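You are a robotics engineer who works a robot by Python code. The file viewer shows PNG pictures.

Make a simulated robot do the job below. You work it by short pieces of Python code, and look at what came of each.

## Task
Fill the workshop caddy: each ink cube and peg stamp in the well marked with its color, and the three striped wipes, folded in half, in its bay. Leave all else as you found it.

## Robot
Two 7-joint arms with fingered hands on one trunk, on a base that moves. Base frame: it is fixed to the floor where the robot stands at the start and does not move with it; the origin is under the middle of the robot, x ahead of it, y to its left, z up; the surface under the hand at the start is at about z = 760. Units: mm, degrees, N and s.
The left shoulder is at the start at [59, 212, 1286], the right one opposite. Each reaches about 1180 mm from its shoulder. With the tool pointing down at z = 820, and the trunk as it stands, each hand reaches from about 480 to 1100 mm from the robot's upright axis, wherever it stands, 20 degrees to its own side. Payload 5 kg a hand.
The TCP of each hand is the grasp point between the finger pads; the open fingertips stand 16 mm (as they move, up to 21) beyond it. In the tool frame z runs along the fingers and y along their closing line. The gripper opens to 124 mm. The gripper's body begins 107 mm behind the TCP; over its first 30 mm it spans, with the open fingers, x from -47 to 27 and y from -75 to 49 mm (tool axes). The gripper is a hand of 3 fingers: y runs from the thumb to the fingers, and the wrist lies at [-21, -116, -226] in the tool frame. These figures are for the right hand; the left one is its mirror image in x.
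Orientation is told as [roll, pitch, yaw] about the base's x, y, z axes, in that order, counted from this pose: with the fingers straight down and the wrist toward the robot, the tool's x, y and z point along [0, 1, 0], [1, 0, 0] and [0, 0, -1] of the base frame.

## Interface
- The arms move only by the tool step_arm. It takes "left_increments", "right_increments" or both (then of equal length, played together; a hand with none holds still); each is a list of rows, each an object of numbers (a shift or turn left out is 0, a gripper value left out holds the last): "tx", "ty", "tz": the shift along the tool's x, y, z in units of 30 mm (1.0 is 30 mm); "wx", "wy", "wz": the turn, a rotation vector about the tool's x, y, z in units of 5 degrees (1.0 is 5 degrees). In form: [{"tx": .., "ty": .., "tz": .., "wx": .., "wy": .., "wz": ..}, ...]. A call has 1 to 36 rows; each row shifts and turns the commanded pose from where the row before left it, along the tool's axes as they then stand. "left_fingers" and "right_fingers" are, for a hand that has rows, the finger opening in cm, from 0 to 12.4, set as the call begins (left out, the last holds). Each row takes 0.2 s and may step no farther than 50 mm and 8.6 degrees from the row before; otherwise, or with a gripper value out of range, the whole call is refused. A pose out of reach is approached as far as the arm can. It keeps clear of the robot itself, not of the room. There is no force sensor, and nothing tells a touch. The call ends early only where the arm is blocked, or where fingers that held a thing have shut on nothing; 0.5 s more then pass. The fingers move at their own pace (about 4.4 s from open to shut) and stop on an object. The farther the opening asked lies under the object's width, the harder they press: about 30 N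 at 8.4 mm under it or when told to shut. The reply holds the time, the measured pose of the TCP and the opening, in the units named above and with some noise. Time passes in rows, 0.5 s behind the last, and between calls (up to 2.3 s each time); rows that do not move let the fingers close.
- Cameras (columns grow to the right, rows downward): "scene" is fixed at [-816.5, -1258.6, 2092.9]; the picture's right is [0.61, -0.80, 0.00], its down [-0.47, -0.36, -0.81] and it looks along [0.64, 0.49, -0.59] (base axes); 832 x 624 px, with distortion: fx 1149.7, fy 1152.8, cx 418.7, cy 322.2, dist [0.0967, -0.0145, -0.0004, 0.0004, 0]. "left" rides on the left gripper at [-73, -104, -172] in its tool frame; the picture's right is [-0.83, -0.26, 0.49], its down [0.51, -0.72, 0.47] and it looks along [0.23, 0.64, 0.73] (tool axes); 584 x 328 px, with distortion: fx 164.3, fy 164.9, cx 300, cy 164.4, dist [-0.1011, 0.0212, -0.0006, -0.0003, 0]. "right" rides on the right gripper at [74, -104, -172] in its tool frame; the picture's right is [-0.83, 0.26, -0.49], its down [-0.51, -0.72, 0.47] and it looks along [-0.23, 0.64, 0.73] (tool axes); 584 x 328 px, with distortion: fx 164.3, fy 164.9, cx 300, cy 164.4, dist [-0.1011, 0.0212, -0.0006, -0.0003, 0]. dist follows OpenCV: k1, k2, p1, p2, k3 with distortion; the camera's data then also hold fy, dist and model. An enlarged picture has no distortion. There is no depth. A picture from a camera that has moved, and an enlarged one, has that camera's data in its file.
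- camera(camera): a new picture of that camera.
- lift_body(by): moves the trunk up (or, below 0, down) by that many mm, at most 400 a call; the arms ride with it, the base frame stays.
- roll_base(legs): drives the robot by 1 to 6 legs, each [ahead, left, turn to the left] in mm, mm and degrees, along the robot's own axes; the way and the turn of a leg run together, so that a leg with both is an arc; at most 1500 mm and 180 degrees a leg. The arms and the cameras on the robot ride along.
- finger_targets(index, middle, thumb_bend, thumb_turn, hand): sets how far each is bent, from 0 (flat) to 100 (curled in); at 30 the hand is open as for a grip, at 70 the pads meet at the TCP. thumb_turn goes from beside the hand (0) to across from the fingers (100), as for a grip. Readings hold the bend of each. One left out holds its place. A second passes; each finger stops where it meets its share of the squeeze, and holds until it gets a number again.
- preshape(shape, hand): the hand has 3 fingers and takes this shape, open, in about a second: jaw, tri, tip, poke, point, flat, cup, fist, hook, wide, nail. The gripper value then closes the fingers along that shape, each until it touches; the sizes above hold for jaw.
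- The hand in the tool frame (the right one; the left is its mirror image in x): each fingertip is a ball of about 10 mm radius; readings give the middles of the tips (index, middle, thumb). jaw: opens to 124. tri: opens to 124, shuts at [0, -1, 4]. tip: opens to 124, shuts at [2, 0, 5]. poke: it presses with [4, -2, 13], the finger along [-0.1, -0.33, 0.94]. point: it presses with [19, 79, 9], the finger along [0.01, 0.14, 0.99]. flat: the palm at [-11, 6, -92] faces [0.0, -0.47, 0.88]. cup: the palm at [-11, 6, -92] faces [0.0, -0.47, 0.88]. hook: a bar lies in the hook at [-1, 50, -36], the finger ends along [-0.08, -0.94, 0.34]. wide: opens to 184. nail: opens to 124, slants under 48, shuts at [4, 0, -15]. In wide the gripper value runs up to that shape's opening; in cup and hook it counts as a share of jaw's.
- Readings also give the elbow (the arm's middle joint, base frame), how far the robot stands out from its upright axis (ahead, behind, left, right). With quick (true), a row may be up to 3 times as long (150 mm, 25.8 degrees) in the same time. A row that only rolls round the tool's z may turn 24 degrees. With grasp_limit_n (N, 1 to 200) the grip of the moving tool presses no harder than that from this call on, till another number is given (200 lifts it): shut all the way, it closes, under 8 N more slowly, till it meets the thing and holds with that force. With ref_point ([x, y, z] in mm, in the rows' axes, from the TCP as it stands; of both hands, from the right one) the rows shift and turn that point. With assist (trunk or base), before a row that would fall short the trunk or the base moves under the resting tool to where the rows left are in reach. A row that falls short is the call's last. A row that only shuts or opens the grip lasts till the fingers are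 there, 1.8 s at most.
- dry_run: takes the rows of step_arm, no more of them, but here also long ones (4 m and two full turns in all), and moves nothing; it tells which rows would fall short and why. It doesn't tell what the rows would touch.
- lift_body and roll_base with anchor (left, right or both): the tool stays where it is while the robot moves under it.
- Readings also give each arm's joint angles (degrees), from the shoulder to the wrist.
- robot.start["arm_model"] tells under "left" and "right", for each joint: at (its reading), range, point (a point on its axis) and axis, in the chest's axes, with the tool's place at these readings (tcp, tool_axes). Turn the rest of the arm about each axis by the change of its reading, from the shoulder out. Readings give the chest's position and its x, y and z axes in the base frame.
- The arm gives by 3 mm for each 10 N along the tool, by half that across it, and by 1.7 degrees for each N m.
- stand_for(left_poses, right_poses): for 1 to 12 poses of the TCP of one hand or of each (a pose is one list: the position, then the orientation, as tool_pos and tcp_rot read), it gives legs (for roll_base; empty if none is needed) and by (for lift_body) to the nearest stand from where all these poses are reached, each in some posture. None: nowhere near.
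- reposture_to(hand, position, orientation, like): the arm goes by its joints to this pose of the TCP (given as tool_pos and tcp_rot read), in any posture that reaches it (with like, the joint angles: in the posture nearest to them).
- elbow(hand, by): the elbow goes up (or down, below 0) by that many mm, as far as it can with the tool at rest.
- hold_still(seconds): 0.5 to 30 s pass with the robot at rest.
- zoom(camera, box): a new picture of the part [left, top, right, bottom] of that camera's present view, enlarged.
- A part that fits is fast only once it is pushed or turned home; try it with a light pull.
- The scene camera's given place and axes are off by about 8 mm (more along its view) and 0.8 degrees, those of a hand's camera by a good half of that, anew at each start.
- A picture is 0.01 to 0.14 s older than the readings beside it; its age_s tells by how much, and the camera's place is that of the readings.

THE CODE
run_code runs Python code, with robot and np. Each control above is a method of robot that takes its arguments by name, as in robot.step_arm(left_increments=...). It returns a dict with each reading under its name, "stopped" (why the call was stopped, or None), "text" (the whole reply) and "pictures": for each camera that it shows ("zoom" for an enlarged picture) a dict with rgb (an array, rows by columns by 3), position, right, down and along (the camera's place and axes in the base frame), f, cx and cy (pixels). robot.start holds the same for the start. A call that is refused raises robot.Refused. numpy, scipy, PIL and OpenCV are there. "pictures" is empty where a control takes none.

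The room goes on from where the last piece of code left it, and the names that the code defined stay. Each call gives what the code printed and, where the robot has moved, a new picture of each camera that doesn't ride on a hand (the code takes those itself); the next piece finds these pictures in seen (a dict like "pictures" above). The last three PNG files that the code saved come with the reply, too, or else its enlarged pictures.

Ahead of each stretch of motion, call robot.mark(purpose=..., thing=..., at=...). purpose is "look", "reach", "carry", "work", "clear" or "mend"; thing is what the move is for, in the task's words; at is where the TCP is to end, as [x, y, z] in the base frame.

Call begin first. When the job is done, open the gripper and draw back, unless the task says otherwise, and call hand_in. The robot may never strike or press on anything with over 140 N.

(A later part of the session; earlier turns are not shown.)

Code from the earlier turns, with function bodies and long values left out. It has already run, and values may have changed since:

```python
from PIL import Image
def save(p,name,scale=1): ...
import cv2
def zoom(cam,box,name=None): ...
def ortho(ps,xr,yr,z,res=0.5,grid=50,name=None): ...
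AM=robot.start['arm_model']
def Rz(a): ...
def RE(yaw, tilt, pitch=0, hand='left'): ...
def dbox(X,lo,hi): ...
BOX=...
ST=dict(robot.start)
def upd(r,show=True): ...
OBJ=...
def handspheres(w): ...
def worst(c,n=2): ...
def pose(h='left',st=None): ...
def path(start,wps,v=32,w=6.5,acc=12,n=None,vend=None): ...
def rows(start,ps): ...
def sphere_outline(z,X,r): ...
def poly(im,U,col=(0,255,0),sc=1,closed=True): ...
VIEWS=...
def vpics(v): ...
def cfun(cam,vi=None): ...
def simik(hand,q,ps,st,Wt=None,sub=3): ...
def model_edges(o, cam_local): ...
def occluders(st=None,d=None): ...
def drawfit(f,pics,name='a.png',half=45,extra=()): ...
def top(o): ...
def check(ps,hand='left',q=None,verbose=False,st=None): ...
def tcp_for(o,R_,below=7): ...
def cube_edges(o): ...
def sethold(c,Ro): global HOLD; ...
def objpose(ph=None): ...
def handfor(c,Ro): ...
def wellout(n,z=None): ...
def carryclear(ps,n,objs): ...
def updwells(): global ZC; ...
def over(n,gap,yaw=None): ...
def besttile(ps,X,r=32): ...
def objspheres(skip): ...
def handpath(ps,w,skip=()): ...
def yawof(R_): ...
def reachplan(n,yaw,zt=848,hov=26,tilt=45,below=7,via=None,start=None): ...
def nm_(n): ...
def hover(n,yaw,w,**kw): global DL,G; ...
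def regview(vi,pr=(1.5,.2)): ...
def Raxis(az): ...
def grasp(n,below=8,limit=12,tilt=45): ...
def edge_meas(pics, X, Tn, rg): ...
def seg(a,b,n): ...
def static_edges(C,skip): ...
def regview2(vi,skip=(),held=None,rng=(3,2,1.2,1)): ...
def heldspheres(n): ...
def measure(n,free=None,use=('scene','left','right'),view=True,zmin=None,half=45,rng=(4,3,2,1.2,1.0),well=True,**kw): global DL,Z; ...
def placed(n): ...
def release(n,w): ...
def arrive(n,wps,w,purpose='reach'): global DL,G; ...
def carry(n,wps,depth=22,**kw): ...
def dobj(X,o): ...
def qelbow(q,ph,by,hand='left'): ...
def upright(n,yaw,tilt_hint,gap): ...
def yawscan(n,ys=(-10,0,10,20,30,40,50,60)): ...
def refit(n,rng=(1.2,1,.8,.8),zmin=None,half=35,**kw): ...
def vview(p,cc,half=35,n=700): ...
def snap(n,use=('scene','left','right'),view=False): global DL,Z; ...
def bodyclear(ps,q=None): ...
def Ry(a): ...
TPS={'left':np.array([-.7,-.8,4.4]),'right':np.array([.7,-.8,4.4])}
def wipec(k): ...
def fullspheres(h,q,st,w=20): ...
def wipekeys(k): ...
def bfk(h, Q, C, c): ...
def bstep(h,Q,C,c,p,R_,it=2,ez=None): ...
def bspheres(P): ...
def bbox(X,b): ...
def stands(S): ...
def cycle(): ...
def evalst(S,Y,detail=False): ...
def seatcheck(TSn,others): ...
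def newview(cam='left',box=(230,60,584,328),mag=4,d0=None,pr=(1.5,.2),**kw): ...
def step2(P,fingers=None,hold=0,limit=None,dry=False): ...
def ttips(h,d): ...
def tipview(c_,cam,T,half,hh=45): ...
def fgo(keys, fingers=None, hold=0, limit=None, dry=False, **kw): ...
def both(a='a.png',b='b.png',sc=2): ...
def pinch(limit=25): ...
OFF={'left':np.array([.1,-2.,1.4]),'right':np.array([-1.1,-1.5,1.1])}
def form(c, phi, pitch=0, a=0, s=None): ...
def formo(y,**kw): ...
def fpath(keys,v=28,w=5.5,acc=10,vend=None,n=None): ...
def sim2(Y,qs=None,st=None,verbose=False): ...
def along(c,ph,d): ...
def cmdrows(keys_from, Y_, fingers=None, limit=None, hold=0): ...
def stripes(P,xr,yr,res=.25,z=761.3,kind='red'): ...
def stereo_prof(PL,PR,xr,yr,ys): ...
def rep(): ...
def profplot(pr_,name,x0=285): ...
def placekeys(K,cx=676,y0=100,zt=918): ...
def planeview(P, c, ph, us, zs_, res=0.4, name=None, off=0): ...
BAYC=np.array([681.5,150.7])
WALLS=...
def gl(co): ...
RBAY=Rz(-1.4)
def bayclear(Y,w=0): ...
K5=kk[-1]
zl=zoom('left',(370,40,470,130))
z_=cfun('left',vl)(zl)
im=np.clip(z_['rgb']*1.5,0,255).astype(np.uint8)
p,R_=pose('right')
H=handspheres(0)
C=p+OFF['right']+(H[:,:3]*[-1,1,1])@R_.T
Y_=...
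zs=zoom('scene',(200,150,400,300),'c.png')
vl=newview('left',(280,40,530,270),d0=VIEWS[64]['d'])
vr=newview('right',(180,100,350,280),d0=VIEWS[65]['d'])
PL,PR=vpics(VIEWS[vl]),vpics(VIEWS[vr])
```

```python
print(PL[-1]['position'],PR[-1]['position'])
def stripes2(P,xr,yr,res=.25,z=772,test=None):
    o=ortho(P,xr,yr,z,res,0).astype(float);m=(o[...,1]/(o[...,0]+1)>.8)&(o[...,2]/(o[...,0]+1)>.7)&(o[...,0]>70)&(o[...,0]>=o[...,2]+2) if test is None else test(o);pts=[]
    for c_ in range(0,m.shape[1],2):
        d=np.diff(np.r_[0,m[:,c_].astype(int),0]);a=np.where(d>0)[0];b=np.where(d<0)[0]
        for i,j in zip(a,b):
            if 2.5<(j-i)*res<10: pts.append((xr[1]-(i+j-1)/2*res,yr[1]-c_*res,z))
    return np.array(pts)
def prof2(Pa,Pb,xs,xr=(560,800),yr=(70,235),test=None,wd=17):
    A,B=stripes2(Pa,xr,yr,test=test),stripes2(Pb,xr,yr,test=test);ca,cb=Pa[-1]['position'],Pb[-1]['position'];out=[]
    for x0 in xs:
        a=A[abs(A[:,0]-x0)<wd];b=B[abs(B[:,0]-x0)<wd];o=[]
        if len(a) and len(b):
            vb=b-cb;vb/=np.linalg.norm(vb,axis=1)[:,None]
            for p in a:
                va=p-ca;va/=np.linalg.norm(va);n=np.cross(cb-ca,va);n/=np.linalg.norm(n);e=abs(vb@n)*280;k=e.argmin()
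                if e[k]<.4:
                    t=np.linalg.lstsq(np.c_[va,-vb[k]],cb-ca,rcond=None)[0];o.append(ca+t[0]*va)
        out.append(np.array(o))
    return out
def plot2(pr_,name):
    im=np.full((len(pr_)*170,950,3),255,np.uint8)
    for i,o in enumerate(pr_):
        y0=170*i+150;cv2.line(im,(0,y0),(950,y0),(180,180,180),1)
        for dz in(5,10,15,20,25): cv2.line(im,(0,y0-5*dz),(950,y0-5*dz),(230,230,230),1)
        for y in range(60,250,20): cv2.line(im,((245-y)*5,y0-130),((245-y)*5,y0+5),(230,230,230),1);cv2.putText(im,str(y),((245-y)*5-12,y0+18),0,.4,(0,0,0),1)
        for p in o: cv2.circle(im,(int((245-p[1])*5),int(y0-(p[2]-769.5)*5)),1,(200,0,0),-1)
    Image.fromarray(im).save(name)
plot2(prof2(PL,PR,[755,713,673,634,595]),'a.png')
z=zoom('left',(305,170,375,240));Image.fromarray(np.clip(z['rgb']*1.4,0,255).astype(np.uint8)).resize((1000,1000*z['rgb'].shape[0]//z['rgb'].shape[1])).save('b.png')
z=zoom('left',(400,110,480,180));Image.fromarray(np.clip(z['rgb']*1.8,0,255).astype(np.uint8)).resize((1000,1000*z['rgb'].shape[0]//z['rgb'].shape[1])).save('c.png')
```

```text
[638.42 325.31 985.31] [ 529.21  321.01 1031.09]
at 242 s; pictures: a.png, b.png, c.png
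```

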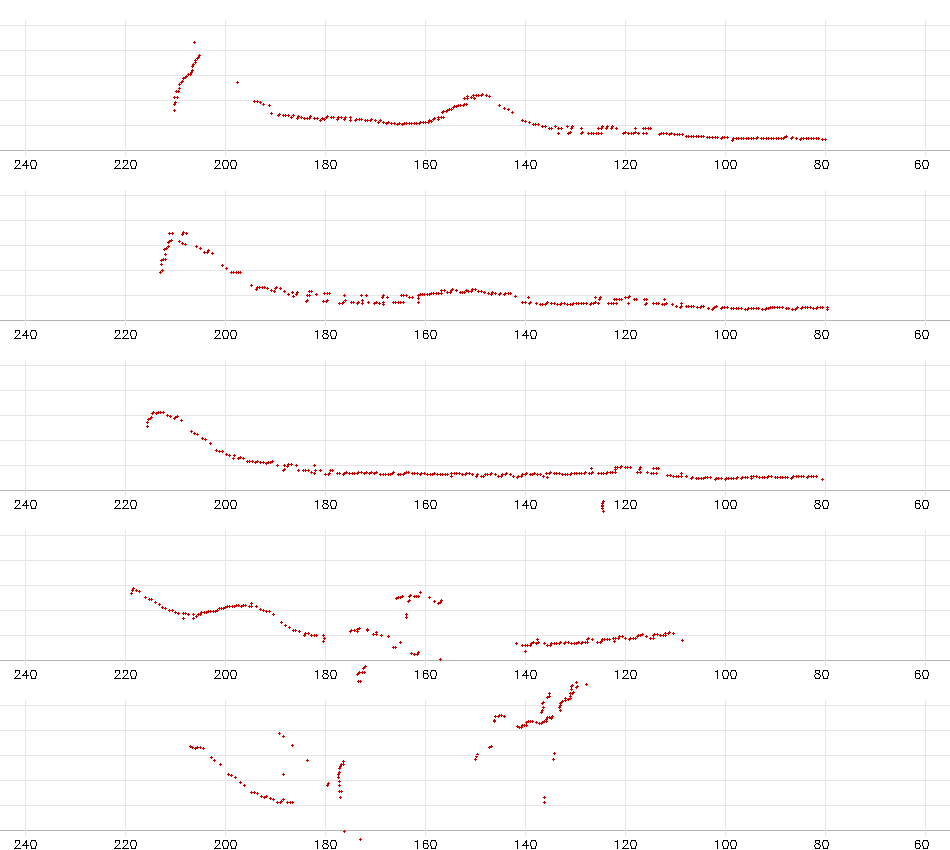

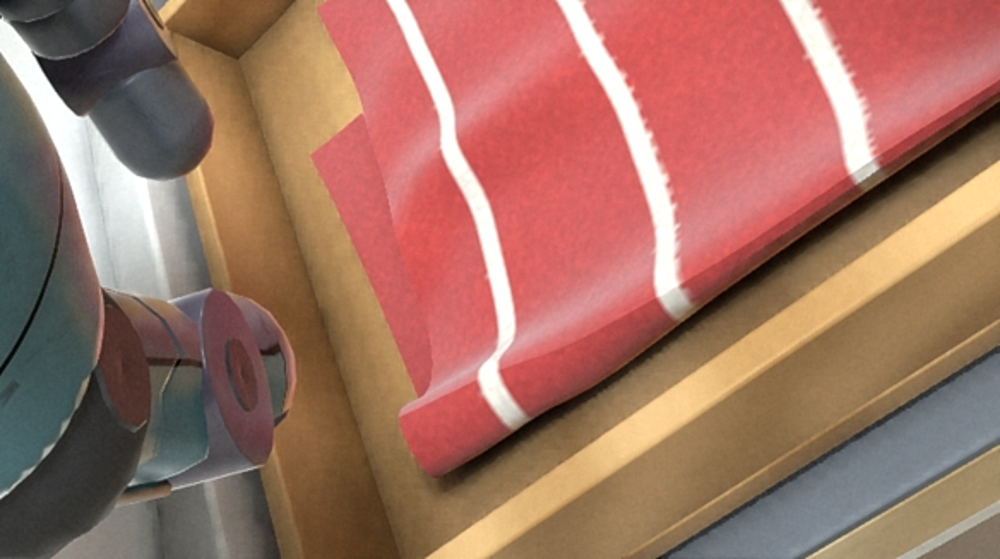

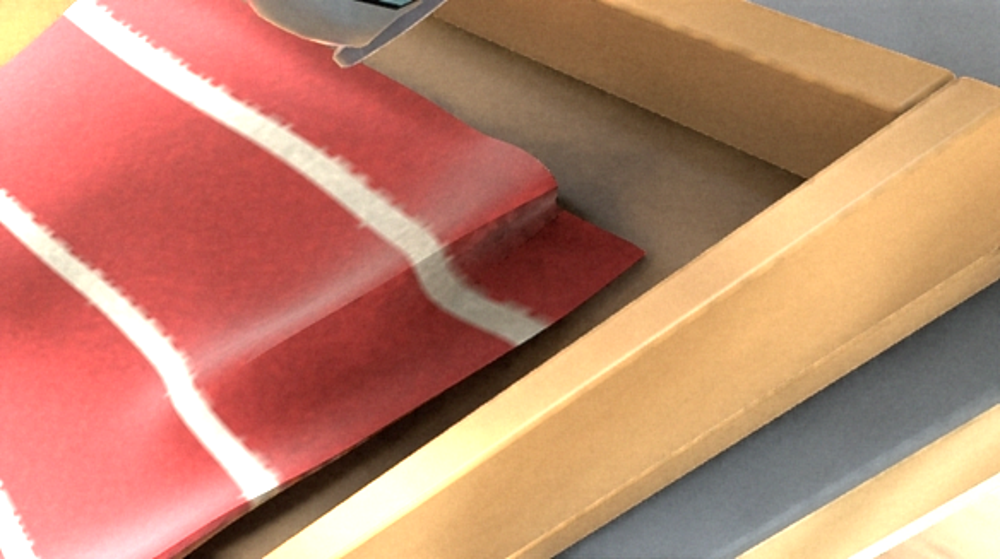

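```python
def poseH(h,c,yaw,pitch=0,t=7):
    R_=Rz(yaw)@Ry(-pitch)@RE(0,t,0,h);return np.array(c,float)-R_@TPS[h]-OFF[h],R_
def simP(P,verbose=False,w=60):
    st=ST;Q={h:np.array(simik(h,st[h+'_joint angles'],P[h],st)) if h in P else None for h in('left','right')};n=len(next(iter(P.values())));m={}
    for h in Q:
        if Q[h] is None: Q[h]=np.array([st[h+'_joint angles']]*n)
    for i in range(n):
        S={h:fullspheres(h,Q[h][i],st,w) for h in Q};a,b=S['left'],S['right'];c_={'mutual':(np.linalg.norm(a[:,None,:3]-b[None,:,:3],axis=2)-a[:,3:]-b[:,3]).min()}
        for h in Q:
            lim=np.array(AM[h]['range']);mg=np.minimum(Q[h][i]-lim[:,0],lim[:,1]-Q[h][i]);c_[h[0]+'-j%d'%(mg.argmin()+1)]=mg.min()
            for k in('shelf','handle','table'): c_[h[0]+'-'+k]=(dbox(S[h][:23,:3],*BOX[k])-S[h][:23,3]).min()
            for k in('wall2','rail'): c_[h[0]+'-'+k]=(dbox(S[h][:,:3],*BOX[k])-S[h][:,3]).min()
            c_[h[0]+'-pegs']=min((dobj(S[h][:,:3],o)-S[h][:,3]).min() for o in OBJ.values())
            C=(S[h][:,:3]-[*BAYC,0])@RBAY
            for k,bx in WALLS.items():
                if k!='floor': c_[h[0]+'-bay'+k]=(dbox(C,*bx)-S[h][:,3]).min()
        if verbose: print(i,Q['left'][i].round(),Q['right'][i].round(),worst(c_,3))
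        for k,v_ in c_.items(): m[k]=min(m.get(k,1e9),v_)
    return worst(m,6)
cc,phc=wipec('cream');print(cc,phc)
wl=[poseH('left',(725,185,858),-62,4,-10),poseH('left',(695,163,825),-15,0,4),poseH('left',(692,160,797),-3,-.1,7),poseH('left',(692,160,779.8),-3,-.1,7)]
wr=[poseH('right',(505,110,870),-55,3,28),poseH('right',(430,-50,865),-15,0,14),formo(np.array((*cc,820,phc,0,0)))['right']]
n=27
P={'left':path(pose('left'),wl,v=14,w=5,acc=5,n=n,vend=1.5),'right':path(pose('right'),wr,v=24,w=5,acc=8,n=n)}
print(len(path(pose('left'),wl,v=14,w=5,acc=5,vend=1.5)),len(path(pose('right'),wr,v=24,w=5,acc=8)))
print(simP(P,True))
```

```text
[411.2  -96.85] -2.7168915511533123
27 23
0 [ 95.  41. -84.  56. 123. -43. -85.] [  82.   -4.  -85.   75.    3. -100.  144.] [('r-j6', 15), ('mutual', 37), ('l-j5', 41)]
1 [ 95.  41. -86.  57. 121. -41. -81.] [  82.   -2.  -85.   77.    4. -100.  143.] [('r-j6', 15), ('l-j5', 43), ('mutual', 43)]
2 [ 97.  42. -89.  60. 119. -38. -73.] [ 82.   1. -85.  81.   5. -99. 141.] [('r-j6', 16), ('l-j5', 45), ('l-bayleft', 46)]
3 [ 99.  42. -92.  62. 116. -35. -64.] [ 83.   4. -85.  86.   7. -98. 138.] [('r-j6', 17), ('l-bayleft', 46), ('l-j5', 48)]
4 [101.  43. -96.  64. 113. -32. -54.] [ 83.   8. -85.  91.   9. -96. 136.] [('r-j6', 19), ('l-bayleft', 45), ('l-j3', 51)]
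5 [ 103.   43. -100.   66.  109.  -30.  -44.] [ 83.  11. -85.  94.  10. -94. 133.] [('r-j6', 21), ('l-bayleft', 45), ('l-j3', 47)]
6 [ 105.   43. -105.   68.  104.  -28.  -33.] [ 84.  15. -85.  98.  12. -91. 130.] [('r-j6', 24), ('l-j3', 42), ('l-bayleft', 45)]
7 [ 108.   42. -109.   70.   99.  -26.  -22.] [ 84.  18. -85. 100.  14. -88. 127.] [('r-j6', 27), ('l-j3', 38), ('l-bayleft', 45)]
8 [ 110.   41. -114.   71.   94.  -24.  -10.] [ 85.  21. -85. 103.  16. -85. 123.] [('r-j6', 30), ('l-j3', 33), ('l-bayleft', 46)]
9 [ 112.   40. -117.   72.   88.  -24.    2.] [ 85.  24. -85. 104.  18. -81. 120.] [('l-j3', 30), ('r-j6', 34), ('l-bayleft', 46)]
10 [ 114.   40. -119.   73.   83.  -24.   13.] [ 86.  27. -85. 106.  21. -78. 116.] [('l-j3', 28), ('r-j6', 37), ('l-bayleft', 46)]
11 [ 114.   39. -120.   74.   79.  -25.   23.] [ 87.  30. -86. 107.  23. -75. 111.] [('l-j3', 27), ('r-j4', 37), ('l-bayleft', 46)]
12 [ 114.   39. -120.   74.   75.  -27.   32.] [ 88.  32. -86. 107.  26. -71. 107.] [('l-j3', 27), ('r-j4', 37), ('l-bayleft', 47)]
13 [ 114.   39. -120.   75.   71.  -29.   40.] [ 89.  34. -87. 108.  28. -68. 102.] [('l-j3', 27), ('r-j4', 36), ('l-bayleft', 47)]
14 [ 113.   39. -120.   75.   68.  -30.   47.] [ 90.  36. -88. 108.  31. -65.  97.] [('l-j3', 27), ('r-j4', 36), ('l-bayleft', 48)]
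15 [ 113.   38. -119.   76.   65.  -32.   54.] [ 91.  38. -89. 108.  34. -62.  92.] [('l-j3', 28), ('r-j4', 36), ('l-bayleft', 50)]
16 [ 112.   38. -118.   76.   62.  -34.   61.] [ 92.  40. -90. 108.  37. -59.  86.] [('l-j3', 29), ('r-j4', 36), ('l-bayleft', 51)]
17 [ 111.   38. -118.   77.   59.  -37.   68.] [ 94.  42. -91. 107.  40. -56.  81.] [('l-j3', 29), ('r-j4', 37), ('l-bayleft', 53)]
18 [ 110.   38. -117.   77.   56.  -39.   74.] [ 95.  44. -92. 107.  42. -52.  75.] [('l-j3', 30), ('r-j4', 37), ('l-bayleft', 55)]
19 [ 109.   38. -116.   77.   54.  -40.   79.] [ 95.  46. -93. 106.  45. -49.  70.] [('l-j3', 31), ('r-j4', 38), ('l-bayleft', 57)]
20 [ 108.   37. -116.   77.   52.  -42.   84.] [ 96.  48. -94. 105.  48. -46.  65.] [('l-j3', 31), ('r-j4', 39), ('l-rail', 54)]
21 [ 108.   37. -115.   77.   51.  -42.   87.] [ 96.  49. -95. 104.  50. -43.  60.] [('l-j3', 32), ('r-j4', 40), ('l-bayback', 52)]
22 [ 107.   37. -115.   76.   50.  -42.   87.] [ 97.  50. -96. 102.  53. -41.  54.] [('l-j3', 32), ('r-j4', 42), ('l-bayleft', 49)]
23 [ 107.   37. -115.   76.   50.  -42.   87.] [ 97.  51. -97. 100.  56. -38.  49.] [('l-j3', 32), ('r-j4', 44), ('l-bayleft', 46)]
24 [ 106.   37. -115.   75.   50.  -42.   87.] [ 97.  51. -98.  99.  58. -36.  46.] [('l-j3', 32), ('l-bayleft', 44), ('r-j4', 45)]
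25 [ 106.   36. -115.   75.   49.  -41.   87.] [ 97.  51. -98.  98.  60. -35.  43.] [('l-j3', 32), ('l-bayleft', 43), ('r-j4', 46)]
26 [ 106.   36. -115.   75.   49.  -41.   87.] [ 97.  52. -99.  98.  61. -35.  42.] [('l-j3', 32), ('l-bayleft', 43), ('r-j4', 46)]
[('r-j6', 15), ('l-j3', 27), ('r-j4', 36), ('mutual', 37), ('l-j5', 41), ('l-bayleft', 43)]
at 242 s; pictures: none, as the robot has not moved
```

```python
robot.mark(purpose='work',thing='red striped wipe: square up the fold',at=[702.,188.,784.])
r=step2(P,fingers=6.0)
rep()
zoom('left',(280,130,420,260),'a.png');save(robot.camera(camera='right')['pictures']['right'],'b.png',2)
zs=zoom('scene',(200,150,400,300),'c.png')
```

```text
left err [-0.97 -0.39  2.32] pos [691.8, 162.8, 785.0] w 59.4 elbow [354.1, 537.0, 1217.0] q [104.9, 36.9, -113.2, 75.3, 48.9, -42.1, 86.0] tips [[-0.1, 39.2, 4.4], [0.1, -41.0, 2.5]]
right err [-0.62 -0.49  1.19] pos [408.7, -178.2, 825.6] w 58.4 elbow [-88.1, -405.0, 1193.0] q [97.0, 51.6, -97.9, 97.6, 61.0, -35.5, 41.5] tips [[-0.3, 38.7, 5.2], [-0.5, -41.1, 3.6]]
left pos [691.8 162.8 785. ] slope -0.10 w 59.4 [50.0, 93.0, 50.0, 100.0] [[-0.1, 39.2, 4.4], [0.1, -41.0, 2.5]] [[731.0, 157.9, 782.0], [651.0, 162.9, 784.0]]
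right pos [ 408.7 -178.2  825.6] slope -0.20 w 58.4 [50.0, 93.0, 52.0, 100.0] [[-0.3, 38.7, 5.2], [-0.5, -41.1, 3.6]] [[446.3, -178.0, 820.1], [366.5, -178.7, 821.9]]
at 248 s; pictures: scene, a.png, b.png, c.png
```

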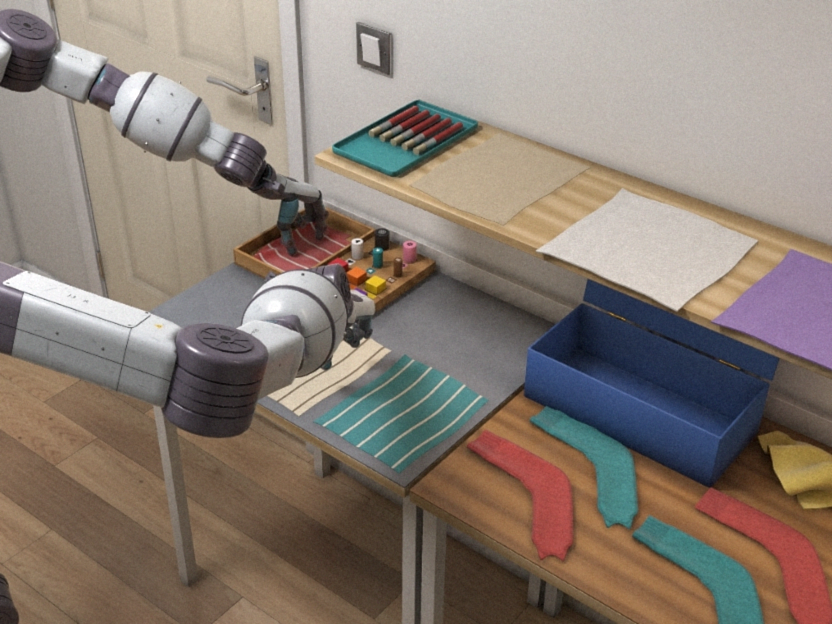

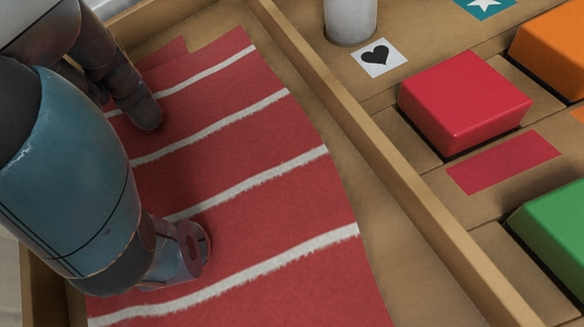

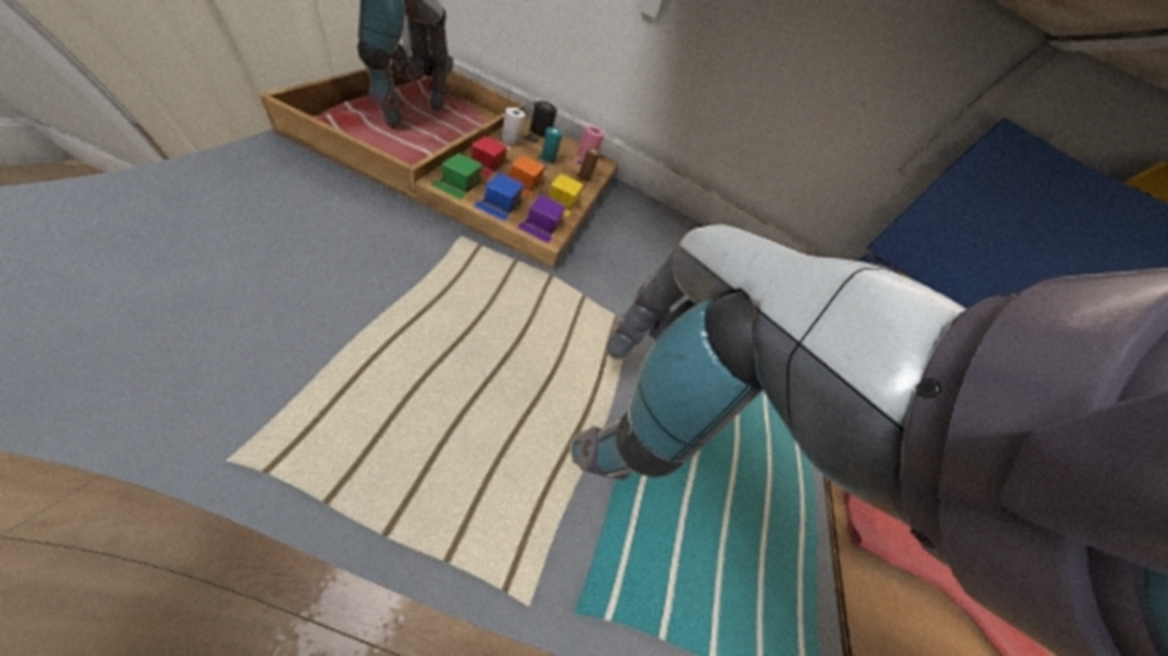

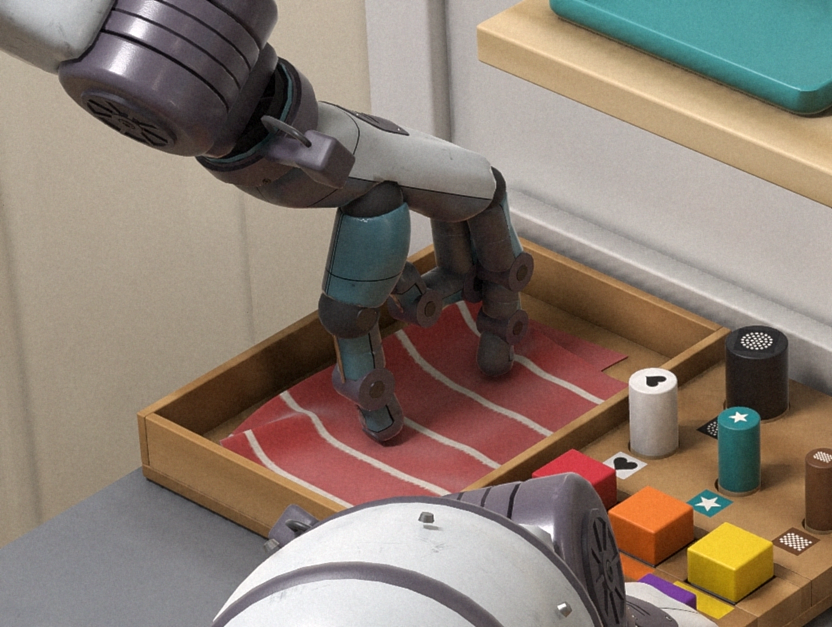

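```python
def relmove(h,ds,fingers=None,hold=0):
    p,R_=pose(h);a={h+'_increments':rows((p,R_),[(p+np.array(d,float),R_) for d in ds])+[{'tx':0}]*hold}
    if fingers is not None: a[h+'_fingers']=fingers
    return upd(robot.step_arm(**a))
r=relmove('left',[(.8,2,0),(2.4,6,0),(4,10,0),(5,13,0)])
rep()
zs=zoom('scene',(200,150,400,300),'c.png');ortho([cfun('scene')(zs)],(545,815),(50,250),772,.35,20,'a.png')
zl=zoom('left',(280,110,440,280));ortho([cfun('left',vl)(zl)],(545,815),(50,250),772,.35,20,'b.png');
```

```text
left pos [696.8 175.1 784.7] slope -0.40 w 60.8 [50.0, 93.0, 50.0, 100.0] [[-0.3, 38.7, 4.8], [0.0, -41.7, 2.5]] [[735.5, 170.0, 781.1], [655.2, 175.1, 783.9]]
right pos [ 408.8 -178.4  826. ] slope -0.20 w 58.4 [50.0, 93.0, 52.0, 100.0] [[-0.3, 38.7, 5.2], [-0.5, -41.1, 3.6]] [[446.4, -178.2, 820.5], [366.6, -178.9, 822.3]]
at 250 s; pictures: scene, c.png, a.png, b.png
```

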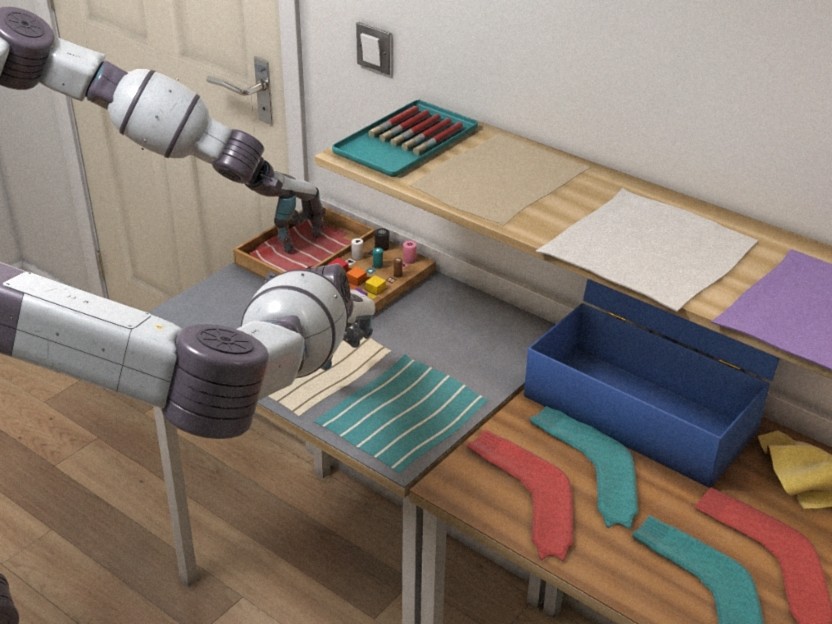

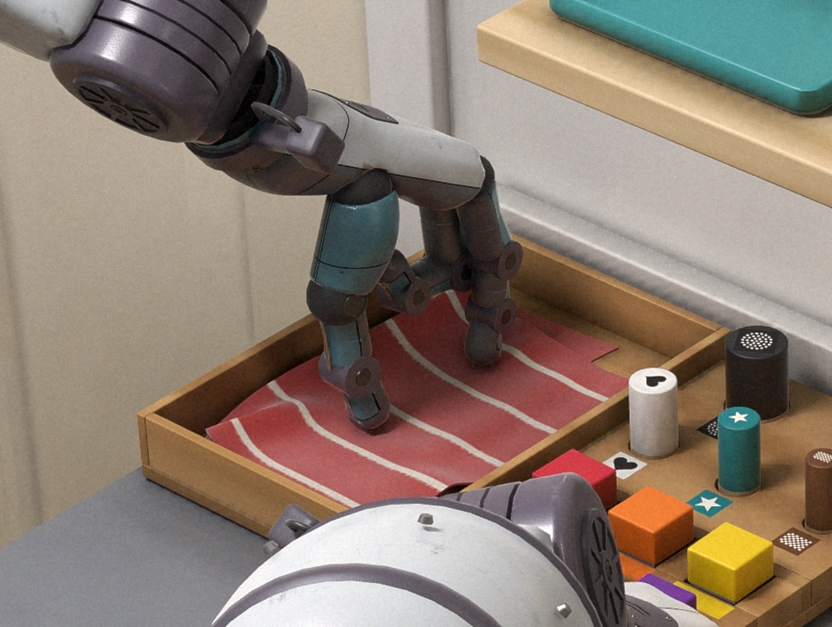

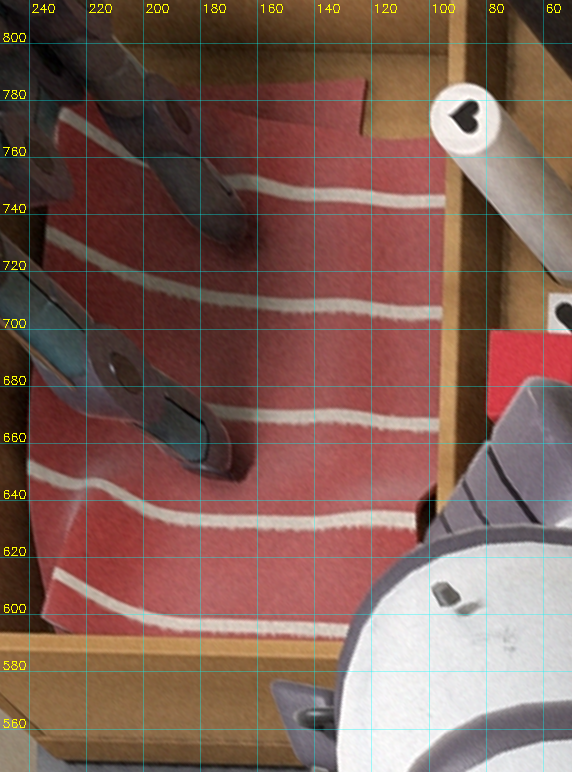

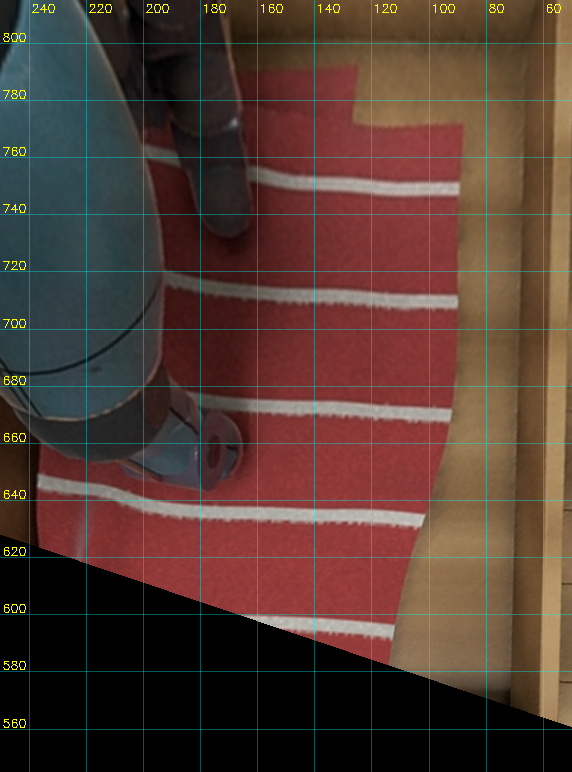

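```python
r=relmove('left',[(-.4,-2.5,0),(-1.2,-8,0),(-2.2,-14.5,0),(-2.9,-19,0),(-3,-20.5,0),(-3,-20.5,3),(0,-19,7),(7,-15,8.5),(11,-12,8.5)])
rep()
zs=zoom('scene',(200,150,400,300),'c.png');ortho([cfun('scene')(zs)],(545,815),(50,250),772,.35,20,'a.png')
vl=newview('left',(240,110,480,328),d0=VIEWS[66]['d']);PL=vpics(VIEWS[vl]);ortho(PL,(545,815),(50,250),772,.35,20,'b.png');
```

```text
left pos [708.  164.1 791.2] slope -0.30 w 60.4 [50.0, 93.0, 50.0, 100.0] [[0.3, 40.6, 5.8], [0.5, -40.8, 3.7]] [[748.6, 159.3, 786.6], [667.4, 164.5, 789.1]]
right pos [ 409.2 -178.3  825.7] slope -0.20 w 58.4 [50.0, 93.0, 52.0, 100.0] [[-0.3, 38.7, 5.2], [-0.5, -41.1, 3.6]] [[446.8, -178.1, 820.2], [367.0, -178.8, 822.0]]
view 68 left matches 5 rms 0.43 d [-1.28 -2.48  0.55 -0.03  0.02 -0.03]
at 252 s; pictures: scene, c.png, a.png, b.png
```

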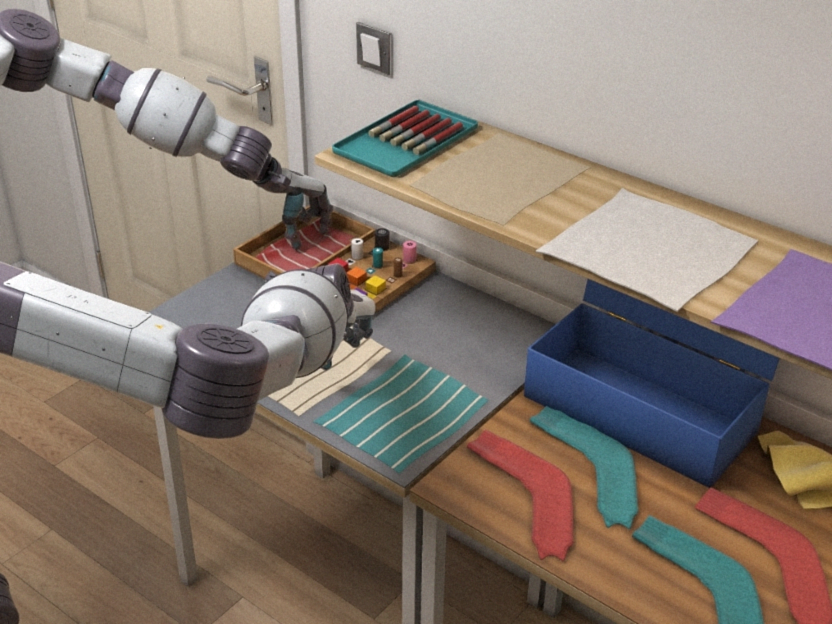

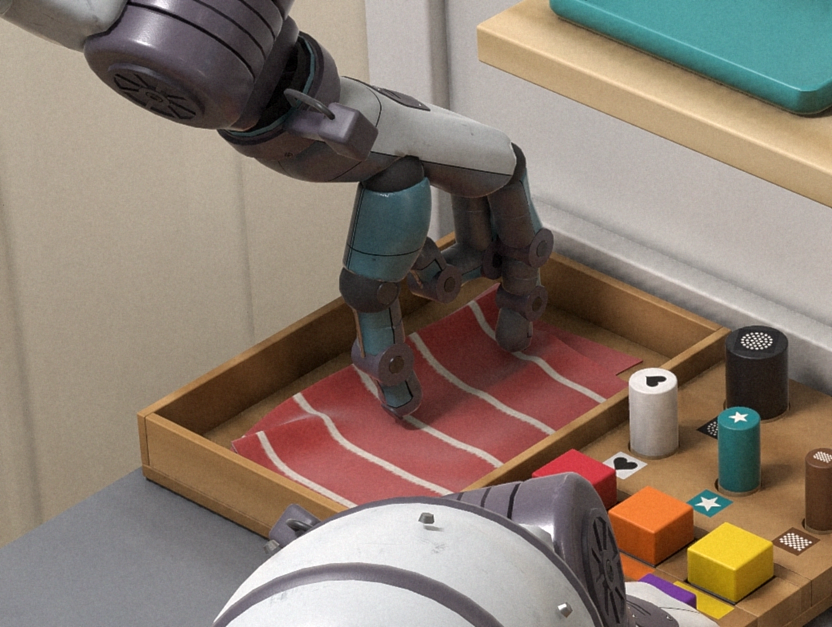

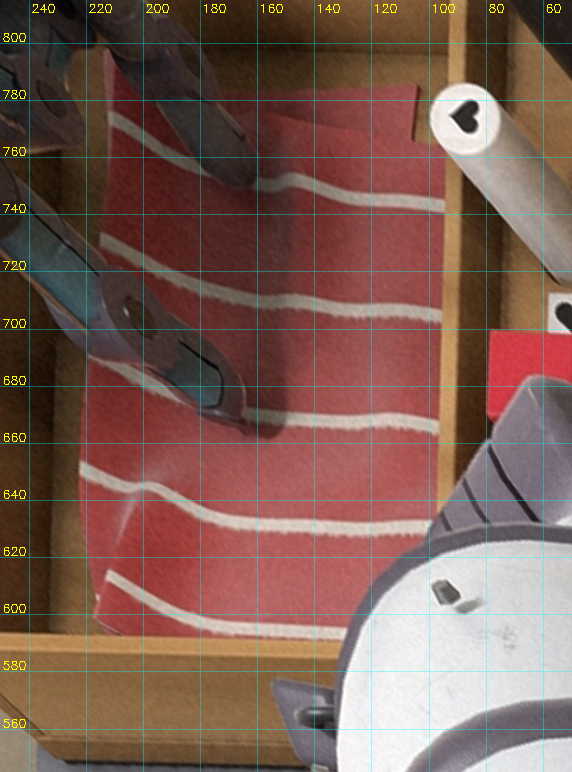

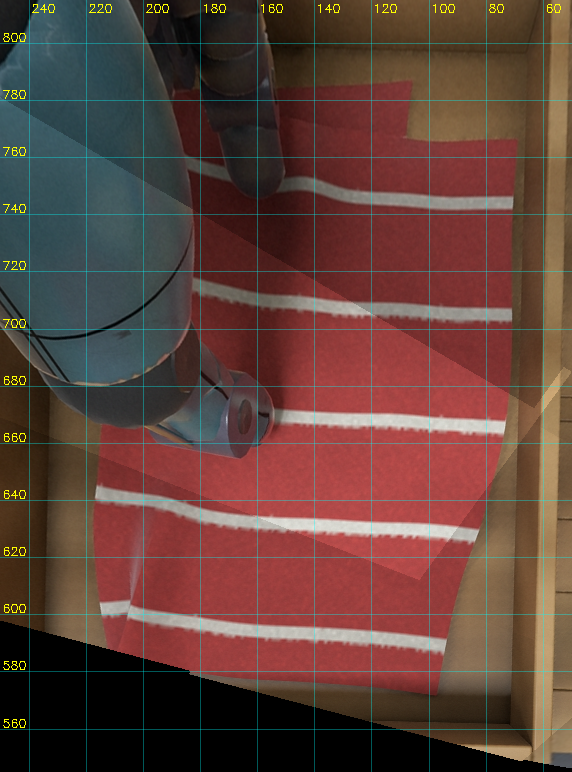

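```python
p,R_=pose('left');print(simP({'left':[(p+[0,d,0],R_) for d in(20,40,44,48)]}))
r=relmove('left',[(0,4,0),(.3,11,0),(.6,18,0),(1,25,0),(1.3,31,0),(1.6,36,0),(2,39,0)])
rep()
zs=zoom('scene',(200,150,400,300),'c.png');ortho([cfun('scene')(zs)],(545,815),(50,250),772,.35,20,'a.png')
zl=zoom('left',(280,110,440,280));ortho([cfun('left',vl)(zl)],(545,815),(50,250),772,.35,20,'b.png');
```

```text
[('l-bayleft', 6), ('l-j3', 33), ('l-bayback', 34), ('l-rail', 36), ('r-j4', 46), ('l-wall2', 57)]
left pos [709.8 202.8 791.3] slope -0.30 w 60.4 [50.0, 93.0, 50.0, 100.0] [[0.3, 40.6, 5.8], [0.5, -40.8, 3.7]] [[750.4, 198.0, 786.7], [669.2, 203.2, 789.2]]
right pos [ 409.1 -178.3  825.6] slope -0.20 w 58.4 [50.0, 93.0, 52.0, 100.0] [[-0.3, 38.7, 5.2], [-0.5, -41.1, 3.6]] [[446.7, -178.1, 820.1], [366.9, -178.8, 821.9]]
at 254 s; pictures: scene, c.png, a.png, b.png
```

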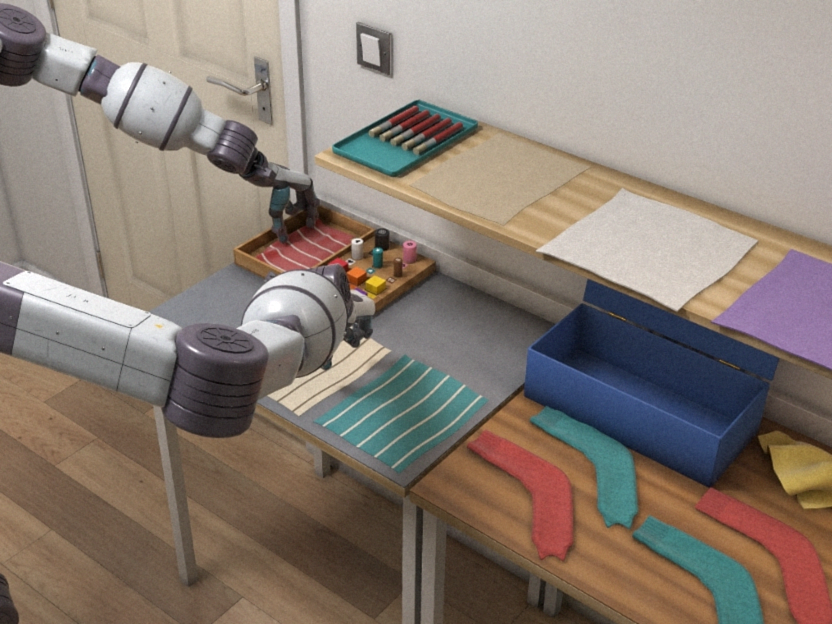

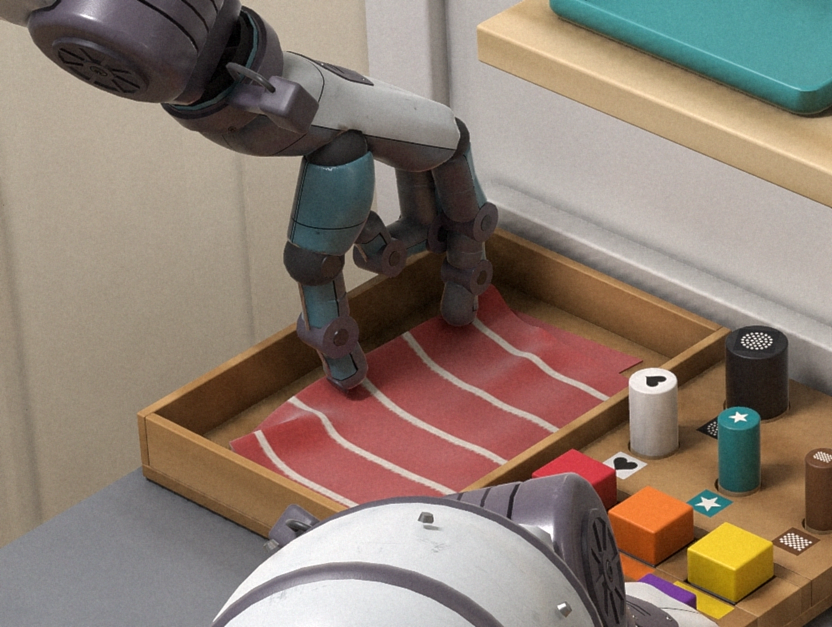

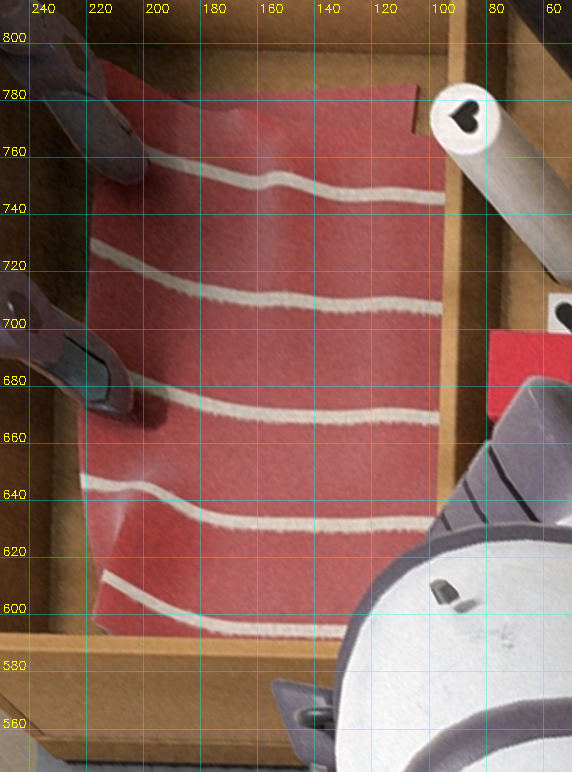

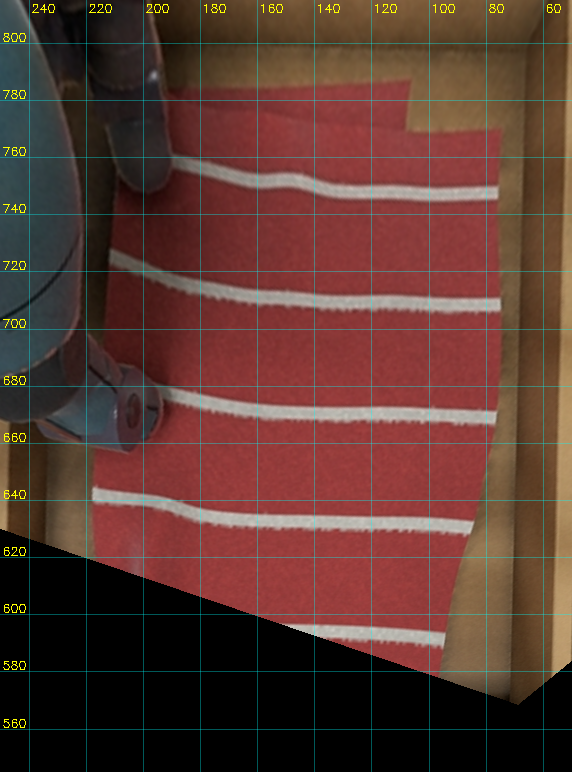

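```python
p,R_=pose('left')
ps=[(p+np.array([1.5*t,12*t,-2*t]),Rz(3.5*t)@R_) for t in(.2,.5,.8,1)]
print(simP({'left':ps}))
r=upd(robot.step_arm(left_increments=rows((p,R_),ps)))
rep()
zs=zoom('scene',(200,150,400,300),'c.png');ortho([cfun('scene')(zs)],(545,815),(50,250),772,.35,20,'a.png')
zl=zoom('left',(280,110,440,280));ortho([cfun('left',vl)(zl)],(545,815),(50,250),772,.35,20,'b.png');
```

```text
[('l-bayleft', 5), ('l-bayback', 31), ('l-rail', 32), ('l-j3', 33), ('r-j4', 46), ('l-wall2', 53)]
left pos [711.6 214.8 789.3] slope -0.20 w 60.4 [50.0, 93.0, 50.0, 100.0] [[0.3, 40.6, 5.8], [0.5, -40.8, 3.7]] [[752.3, 212.7, 784.8], [670.9, 212.5, 787.1]]
right pos [ 409.2 -178.5  826.1] slope -0.20 w 58.4 [50.0, 93.0, 52.0, 100.0] [[-0.3, 38.7, 5.2], [-0.5, -41.1, 3.6]] [[446.8, -178.3, 820.6], [367.0, -179.0, 822.4]]
at 255 s; pictures: scene, c.png, a.png, b.png
```

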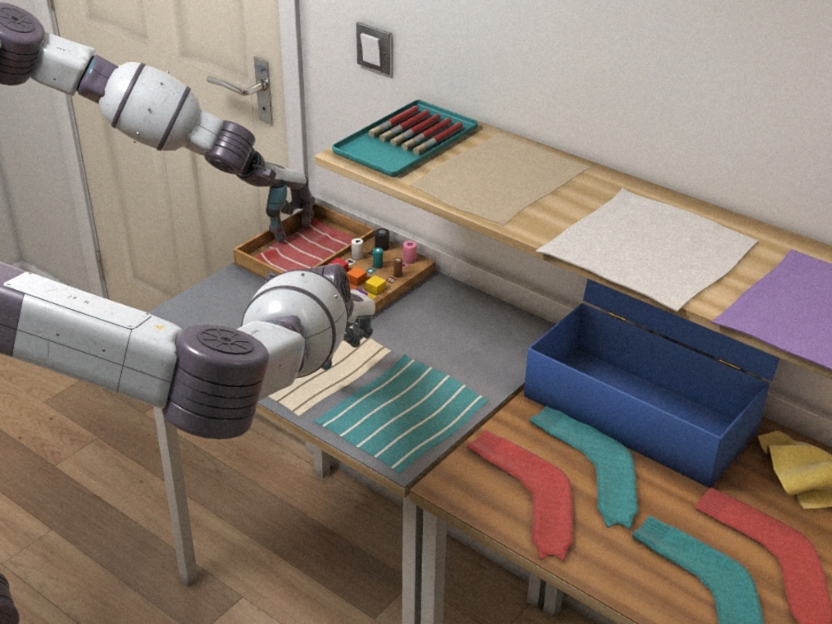

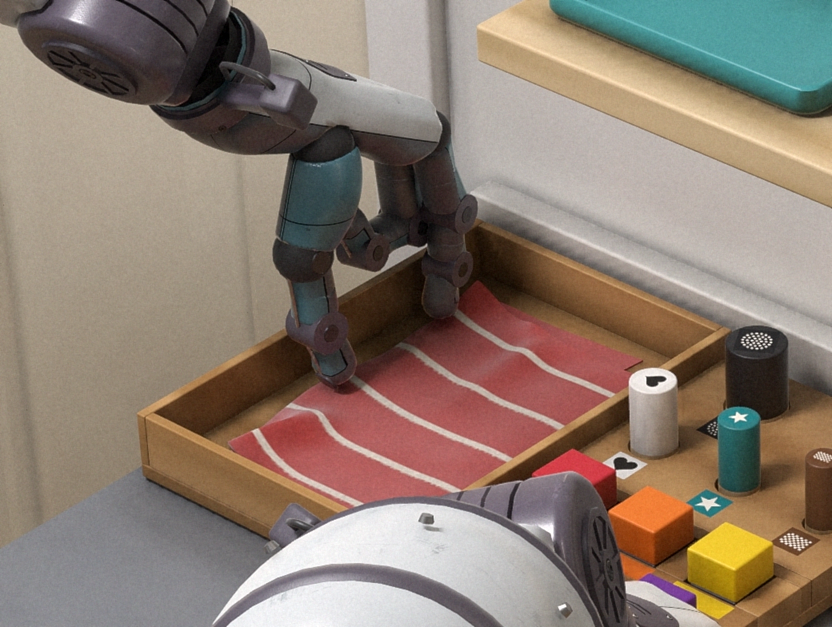

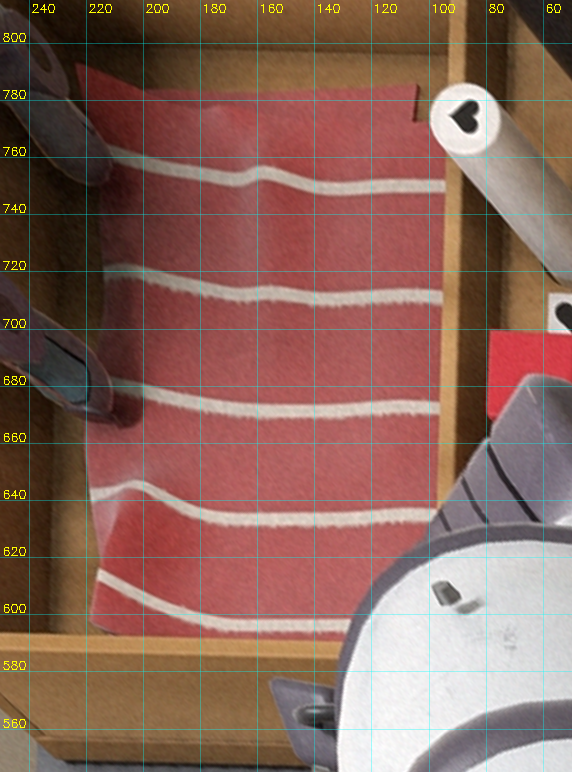

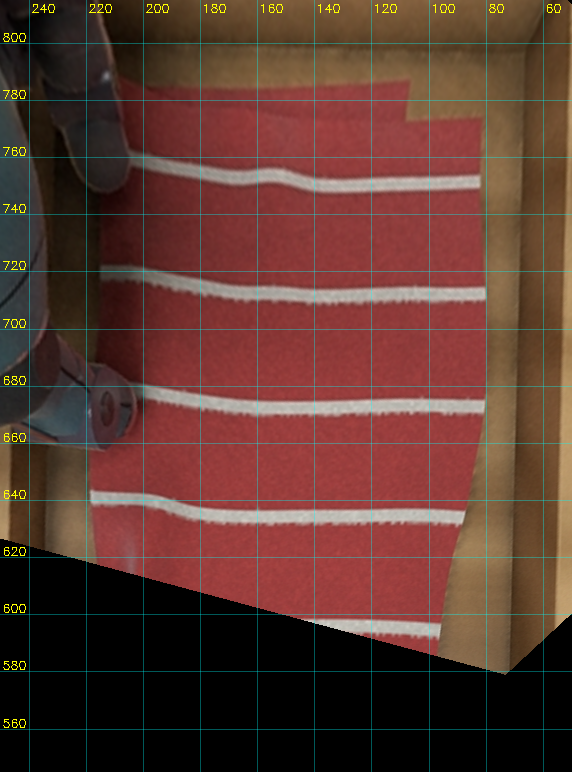

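```python
c1=along(cc,phc,7);K1=(*c1,768.3,phc,0.1,0)
def sync_reach(pre,K,zt=792,nl=None,v=24,w=5,acc=8):
    # each hand by its own waypoints to the formation above K, then down together
    top=formo(np.array((K[0],K[1],zt,*K[3:])));end=formo(np.array(K));P={}
    n=max(len(path(pose(h),pre[h]+[top[h],end[h]],v=v,w=w,acc=acc,vend=1.6)) for h in pre)
    for h in pre: P[h]=path(pose(h),pre[h]+[top[h],end[h]],v=v,w=w,acc=acc,vend=1.6,n=n)
    return P
pre={'left':[poseH('left',(710,211,815),0,0,7),poseH('left',(660,185,852),-1,0,7),poseH('left',(500,55,850),-4,0,7),formo(np.array((c1[0]+6,c1[1]+8,815,*K1[3:])))['left']],'right':[]}
P=sync_reach(pre,K1);n=len(P['left'])
# the right hand waits, then goes down with the left
top=formo(np.array(K1))['right'];P['right']=[pose('right')]*(n-10)+path(pose('right'),[(top[0]+[0,0,22],top[1]),top],v=12,acc=5,vend=1.6,n=10)
print(n,simP(P,w=64));print(np.array([[*a[0],b[0][2]] for a,b in zip(P['left'],P['right'])]).round(0))
qs={h:simik(h,ST[h+'_joint angles'],P[h],ST)[-1] for h in P};print(qs)
def carrykeys(K,dz=0,cx=680):
    x,y=K[:2]
    return [K,(x+4,y+3,860,K[3]-1,0,.02),(x+14,y+0.35*(140-y),915,K[3]-9,0,.1),(450,125,921+dz,-32,0,.35),(560,150,923+dz,-68,0,.75),(640,122,921+dz,-85,0,.95),(cx-1,97,908+dz,-91.4,0,1),(cx-1,93,872+dz,-91.4,0,1),(cx,140,842+dz,-91.4,10,1),(cx+1,183,808,-91.4,19,1)]
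Y=fpath(carrykeys((*along(c1,phc,-22),769,phc,-1,0)),v=22,w=4.5,acc=8,vend=4);print(len(Y),sim2(Y,qs=qs))
```

```text
28 [('l-bayleft', 6), ('l-rail', 31), ('l-bayback', 31), ('mutual', 32), ('l-j3', 33), ('l-bayright', 40)]
[[712. 215. 794. 826.]
 [711. 215. 807. 826.]
 [707. 213. 827. 826.]
 [691. 205. 843. 826.]
 [672. 195. 853. 826.]
 [652. 183. 855. 826.]
 [633. 169. 855. 826.]
 [614. 155. 855. 826.]
 [595. 140. 855. 826.]
 [577. 125. 854. 826.]
 [559. 109. 854. 826.]
 [541.  93. 854. 826.]
 [523.  78. 853. 826.]
 [506.  62. 853. 826.]
 [489.  48. 852. 826.]
 [474.  36. 848. 826.]
 [461.  24. 843. 826.]
 [449.  14. 836. 826.]
 [439.   4. 829. 824.]
 [431.  -3. 821. 817.]
 [426. -10. 812. 808.]
 [424. -13. 802. 799.]
 [423. -14. 793. 791.]
 [423. -14. 786. 784.]
 [423. -14. 780. 779.]
 [423. -14. 775. 776.]
 [423. -14. 773. 774.]
 [423. -14. 771. 773.]]
{'left': array([ 102.47,   25.06, -113.73,  101.16,   32.93,  -68.75,  115.58]), 'right': array([ 93.43,  49.05, -98.51,  93.  ,  58.23, -31.57,  41.93])}
43 ([('r-j2', 12), ('r-j6', 14), ('l-j3', 18), ('mutual', 20), ('l-j5', 21), ('l-handle', 25)], {'left': array([  88.2,   34.5,  -78.8,   40.5,  143.1,  -48.9, -110. ]), 'right': array([  83.4,  -10.5,  -95.3,   60.2,    2.9, -100.7,  148. ])})
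at 255 s; pictures: none, as the robot has not moved
```

```python
robot.mark(purpose='reach',thing='cream striped wipe',at=[423.,-14.,773.])
r=step2(P,fingers=6.4)
rep()
both()
zs=zoom('scene',(200,150,400,300),'c.png')
```

```text
left err [-0.4   1.13  2.62] pos [422.4, -13.0, 773.8] w 63.6 elbow [361.9, 440.0, 1191.1] q [102.4, 25.1, -113.6, 101.0, 33.4, -68.7, 115.3] tips [[0.1, 42.0, 5.8], [0.4, -41.2, 3.1]]
right err [ 0.2  -0.06  3.59] pos [416.5, -178.1, 776.3] w 63.6 elbow [-75.9, -394.0, 1166.0] q [92.9, 48.9, -97.7, 92.9, 58.3, -32.4, 41.5] tips [[-0.2, 41.4, 5.4], [0.1, -43.1, 3.2]]
left pos [422.4 -13.  773.8] slope -0.10 w 63.6 [48.0, 93.0, 50.0, 100.0] [[0.1, 42.0, 5.8], [0.4, -41.2, 3.1]] [[464.2, -19.7, 769.4], [381.5, -11.0, 772.1]]
right pos [ 416.5 -178.1  776.3] slope -0.10 w 63.6 [49.0, 93.0, 50.0, 100.0] [[-0.2, 41.4, 5.4], [0.1, -43.1, 3.2]] [[456.8, -177.8, 770.7], [372.3, -178.1, 773.0]]
at 261 s; pictures: scene, a.png, b.png, c.png
```

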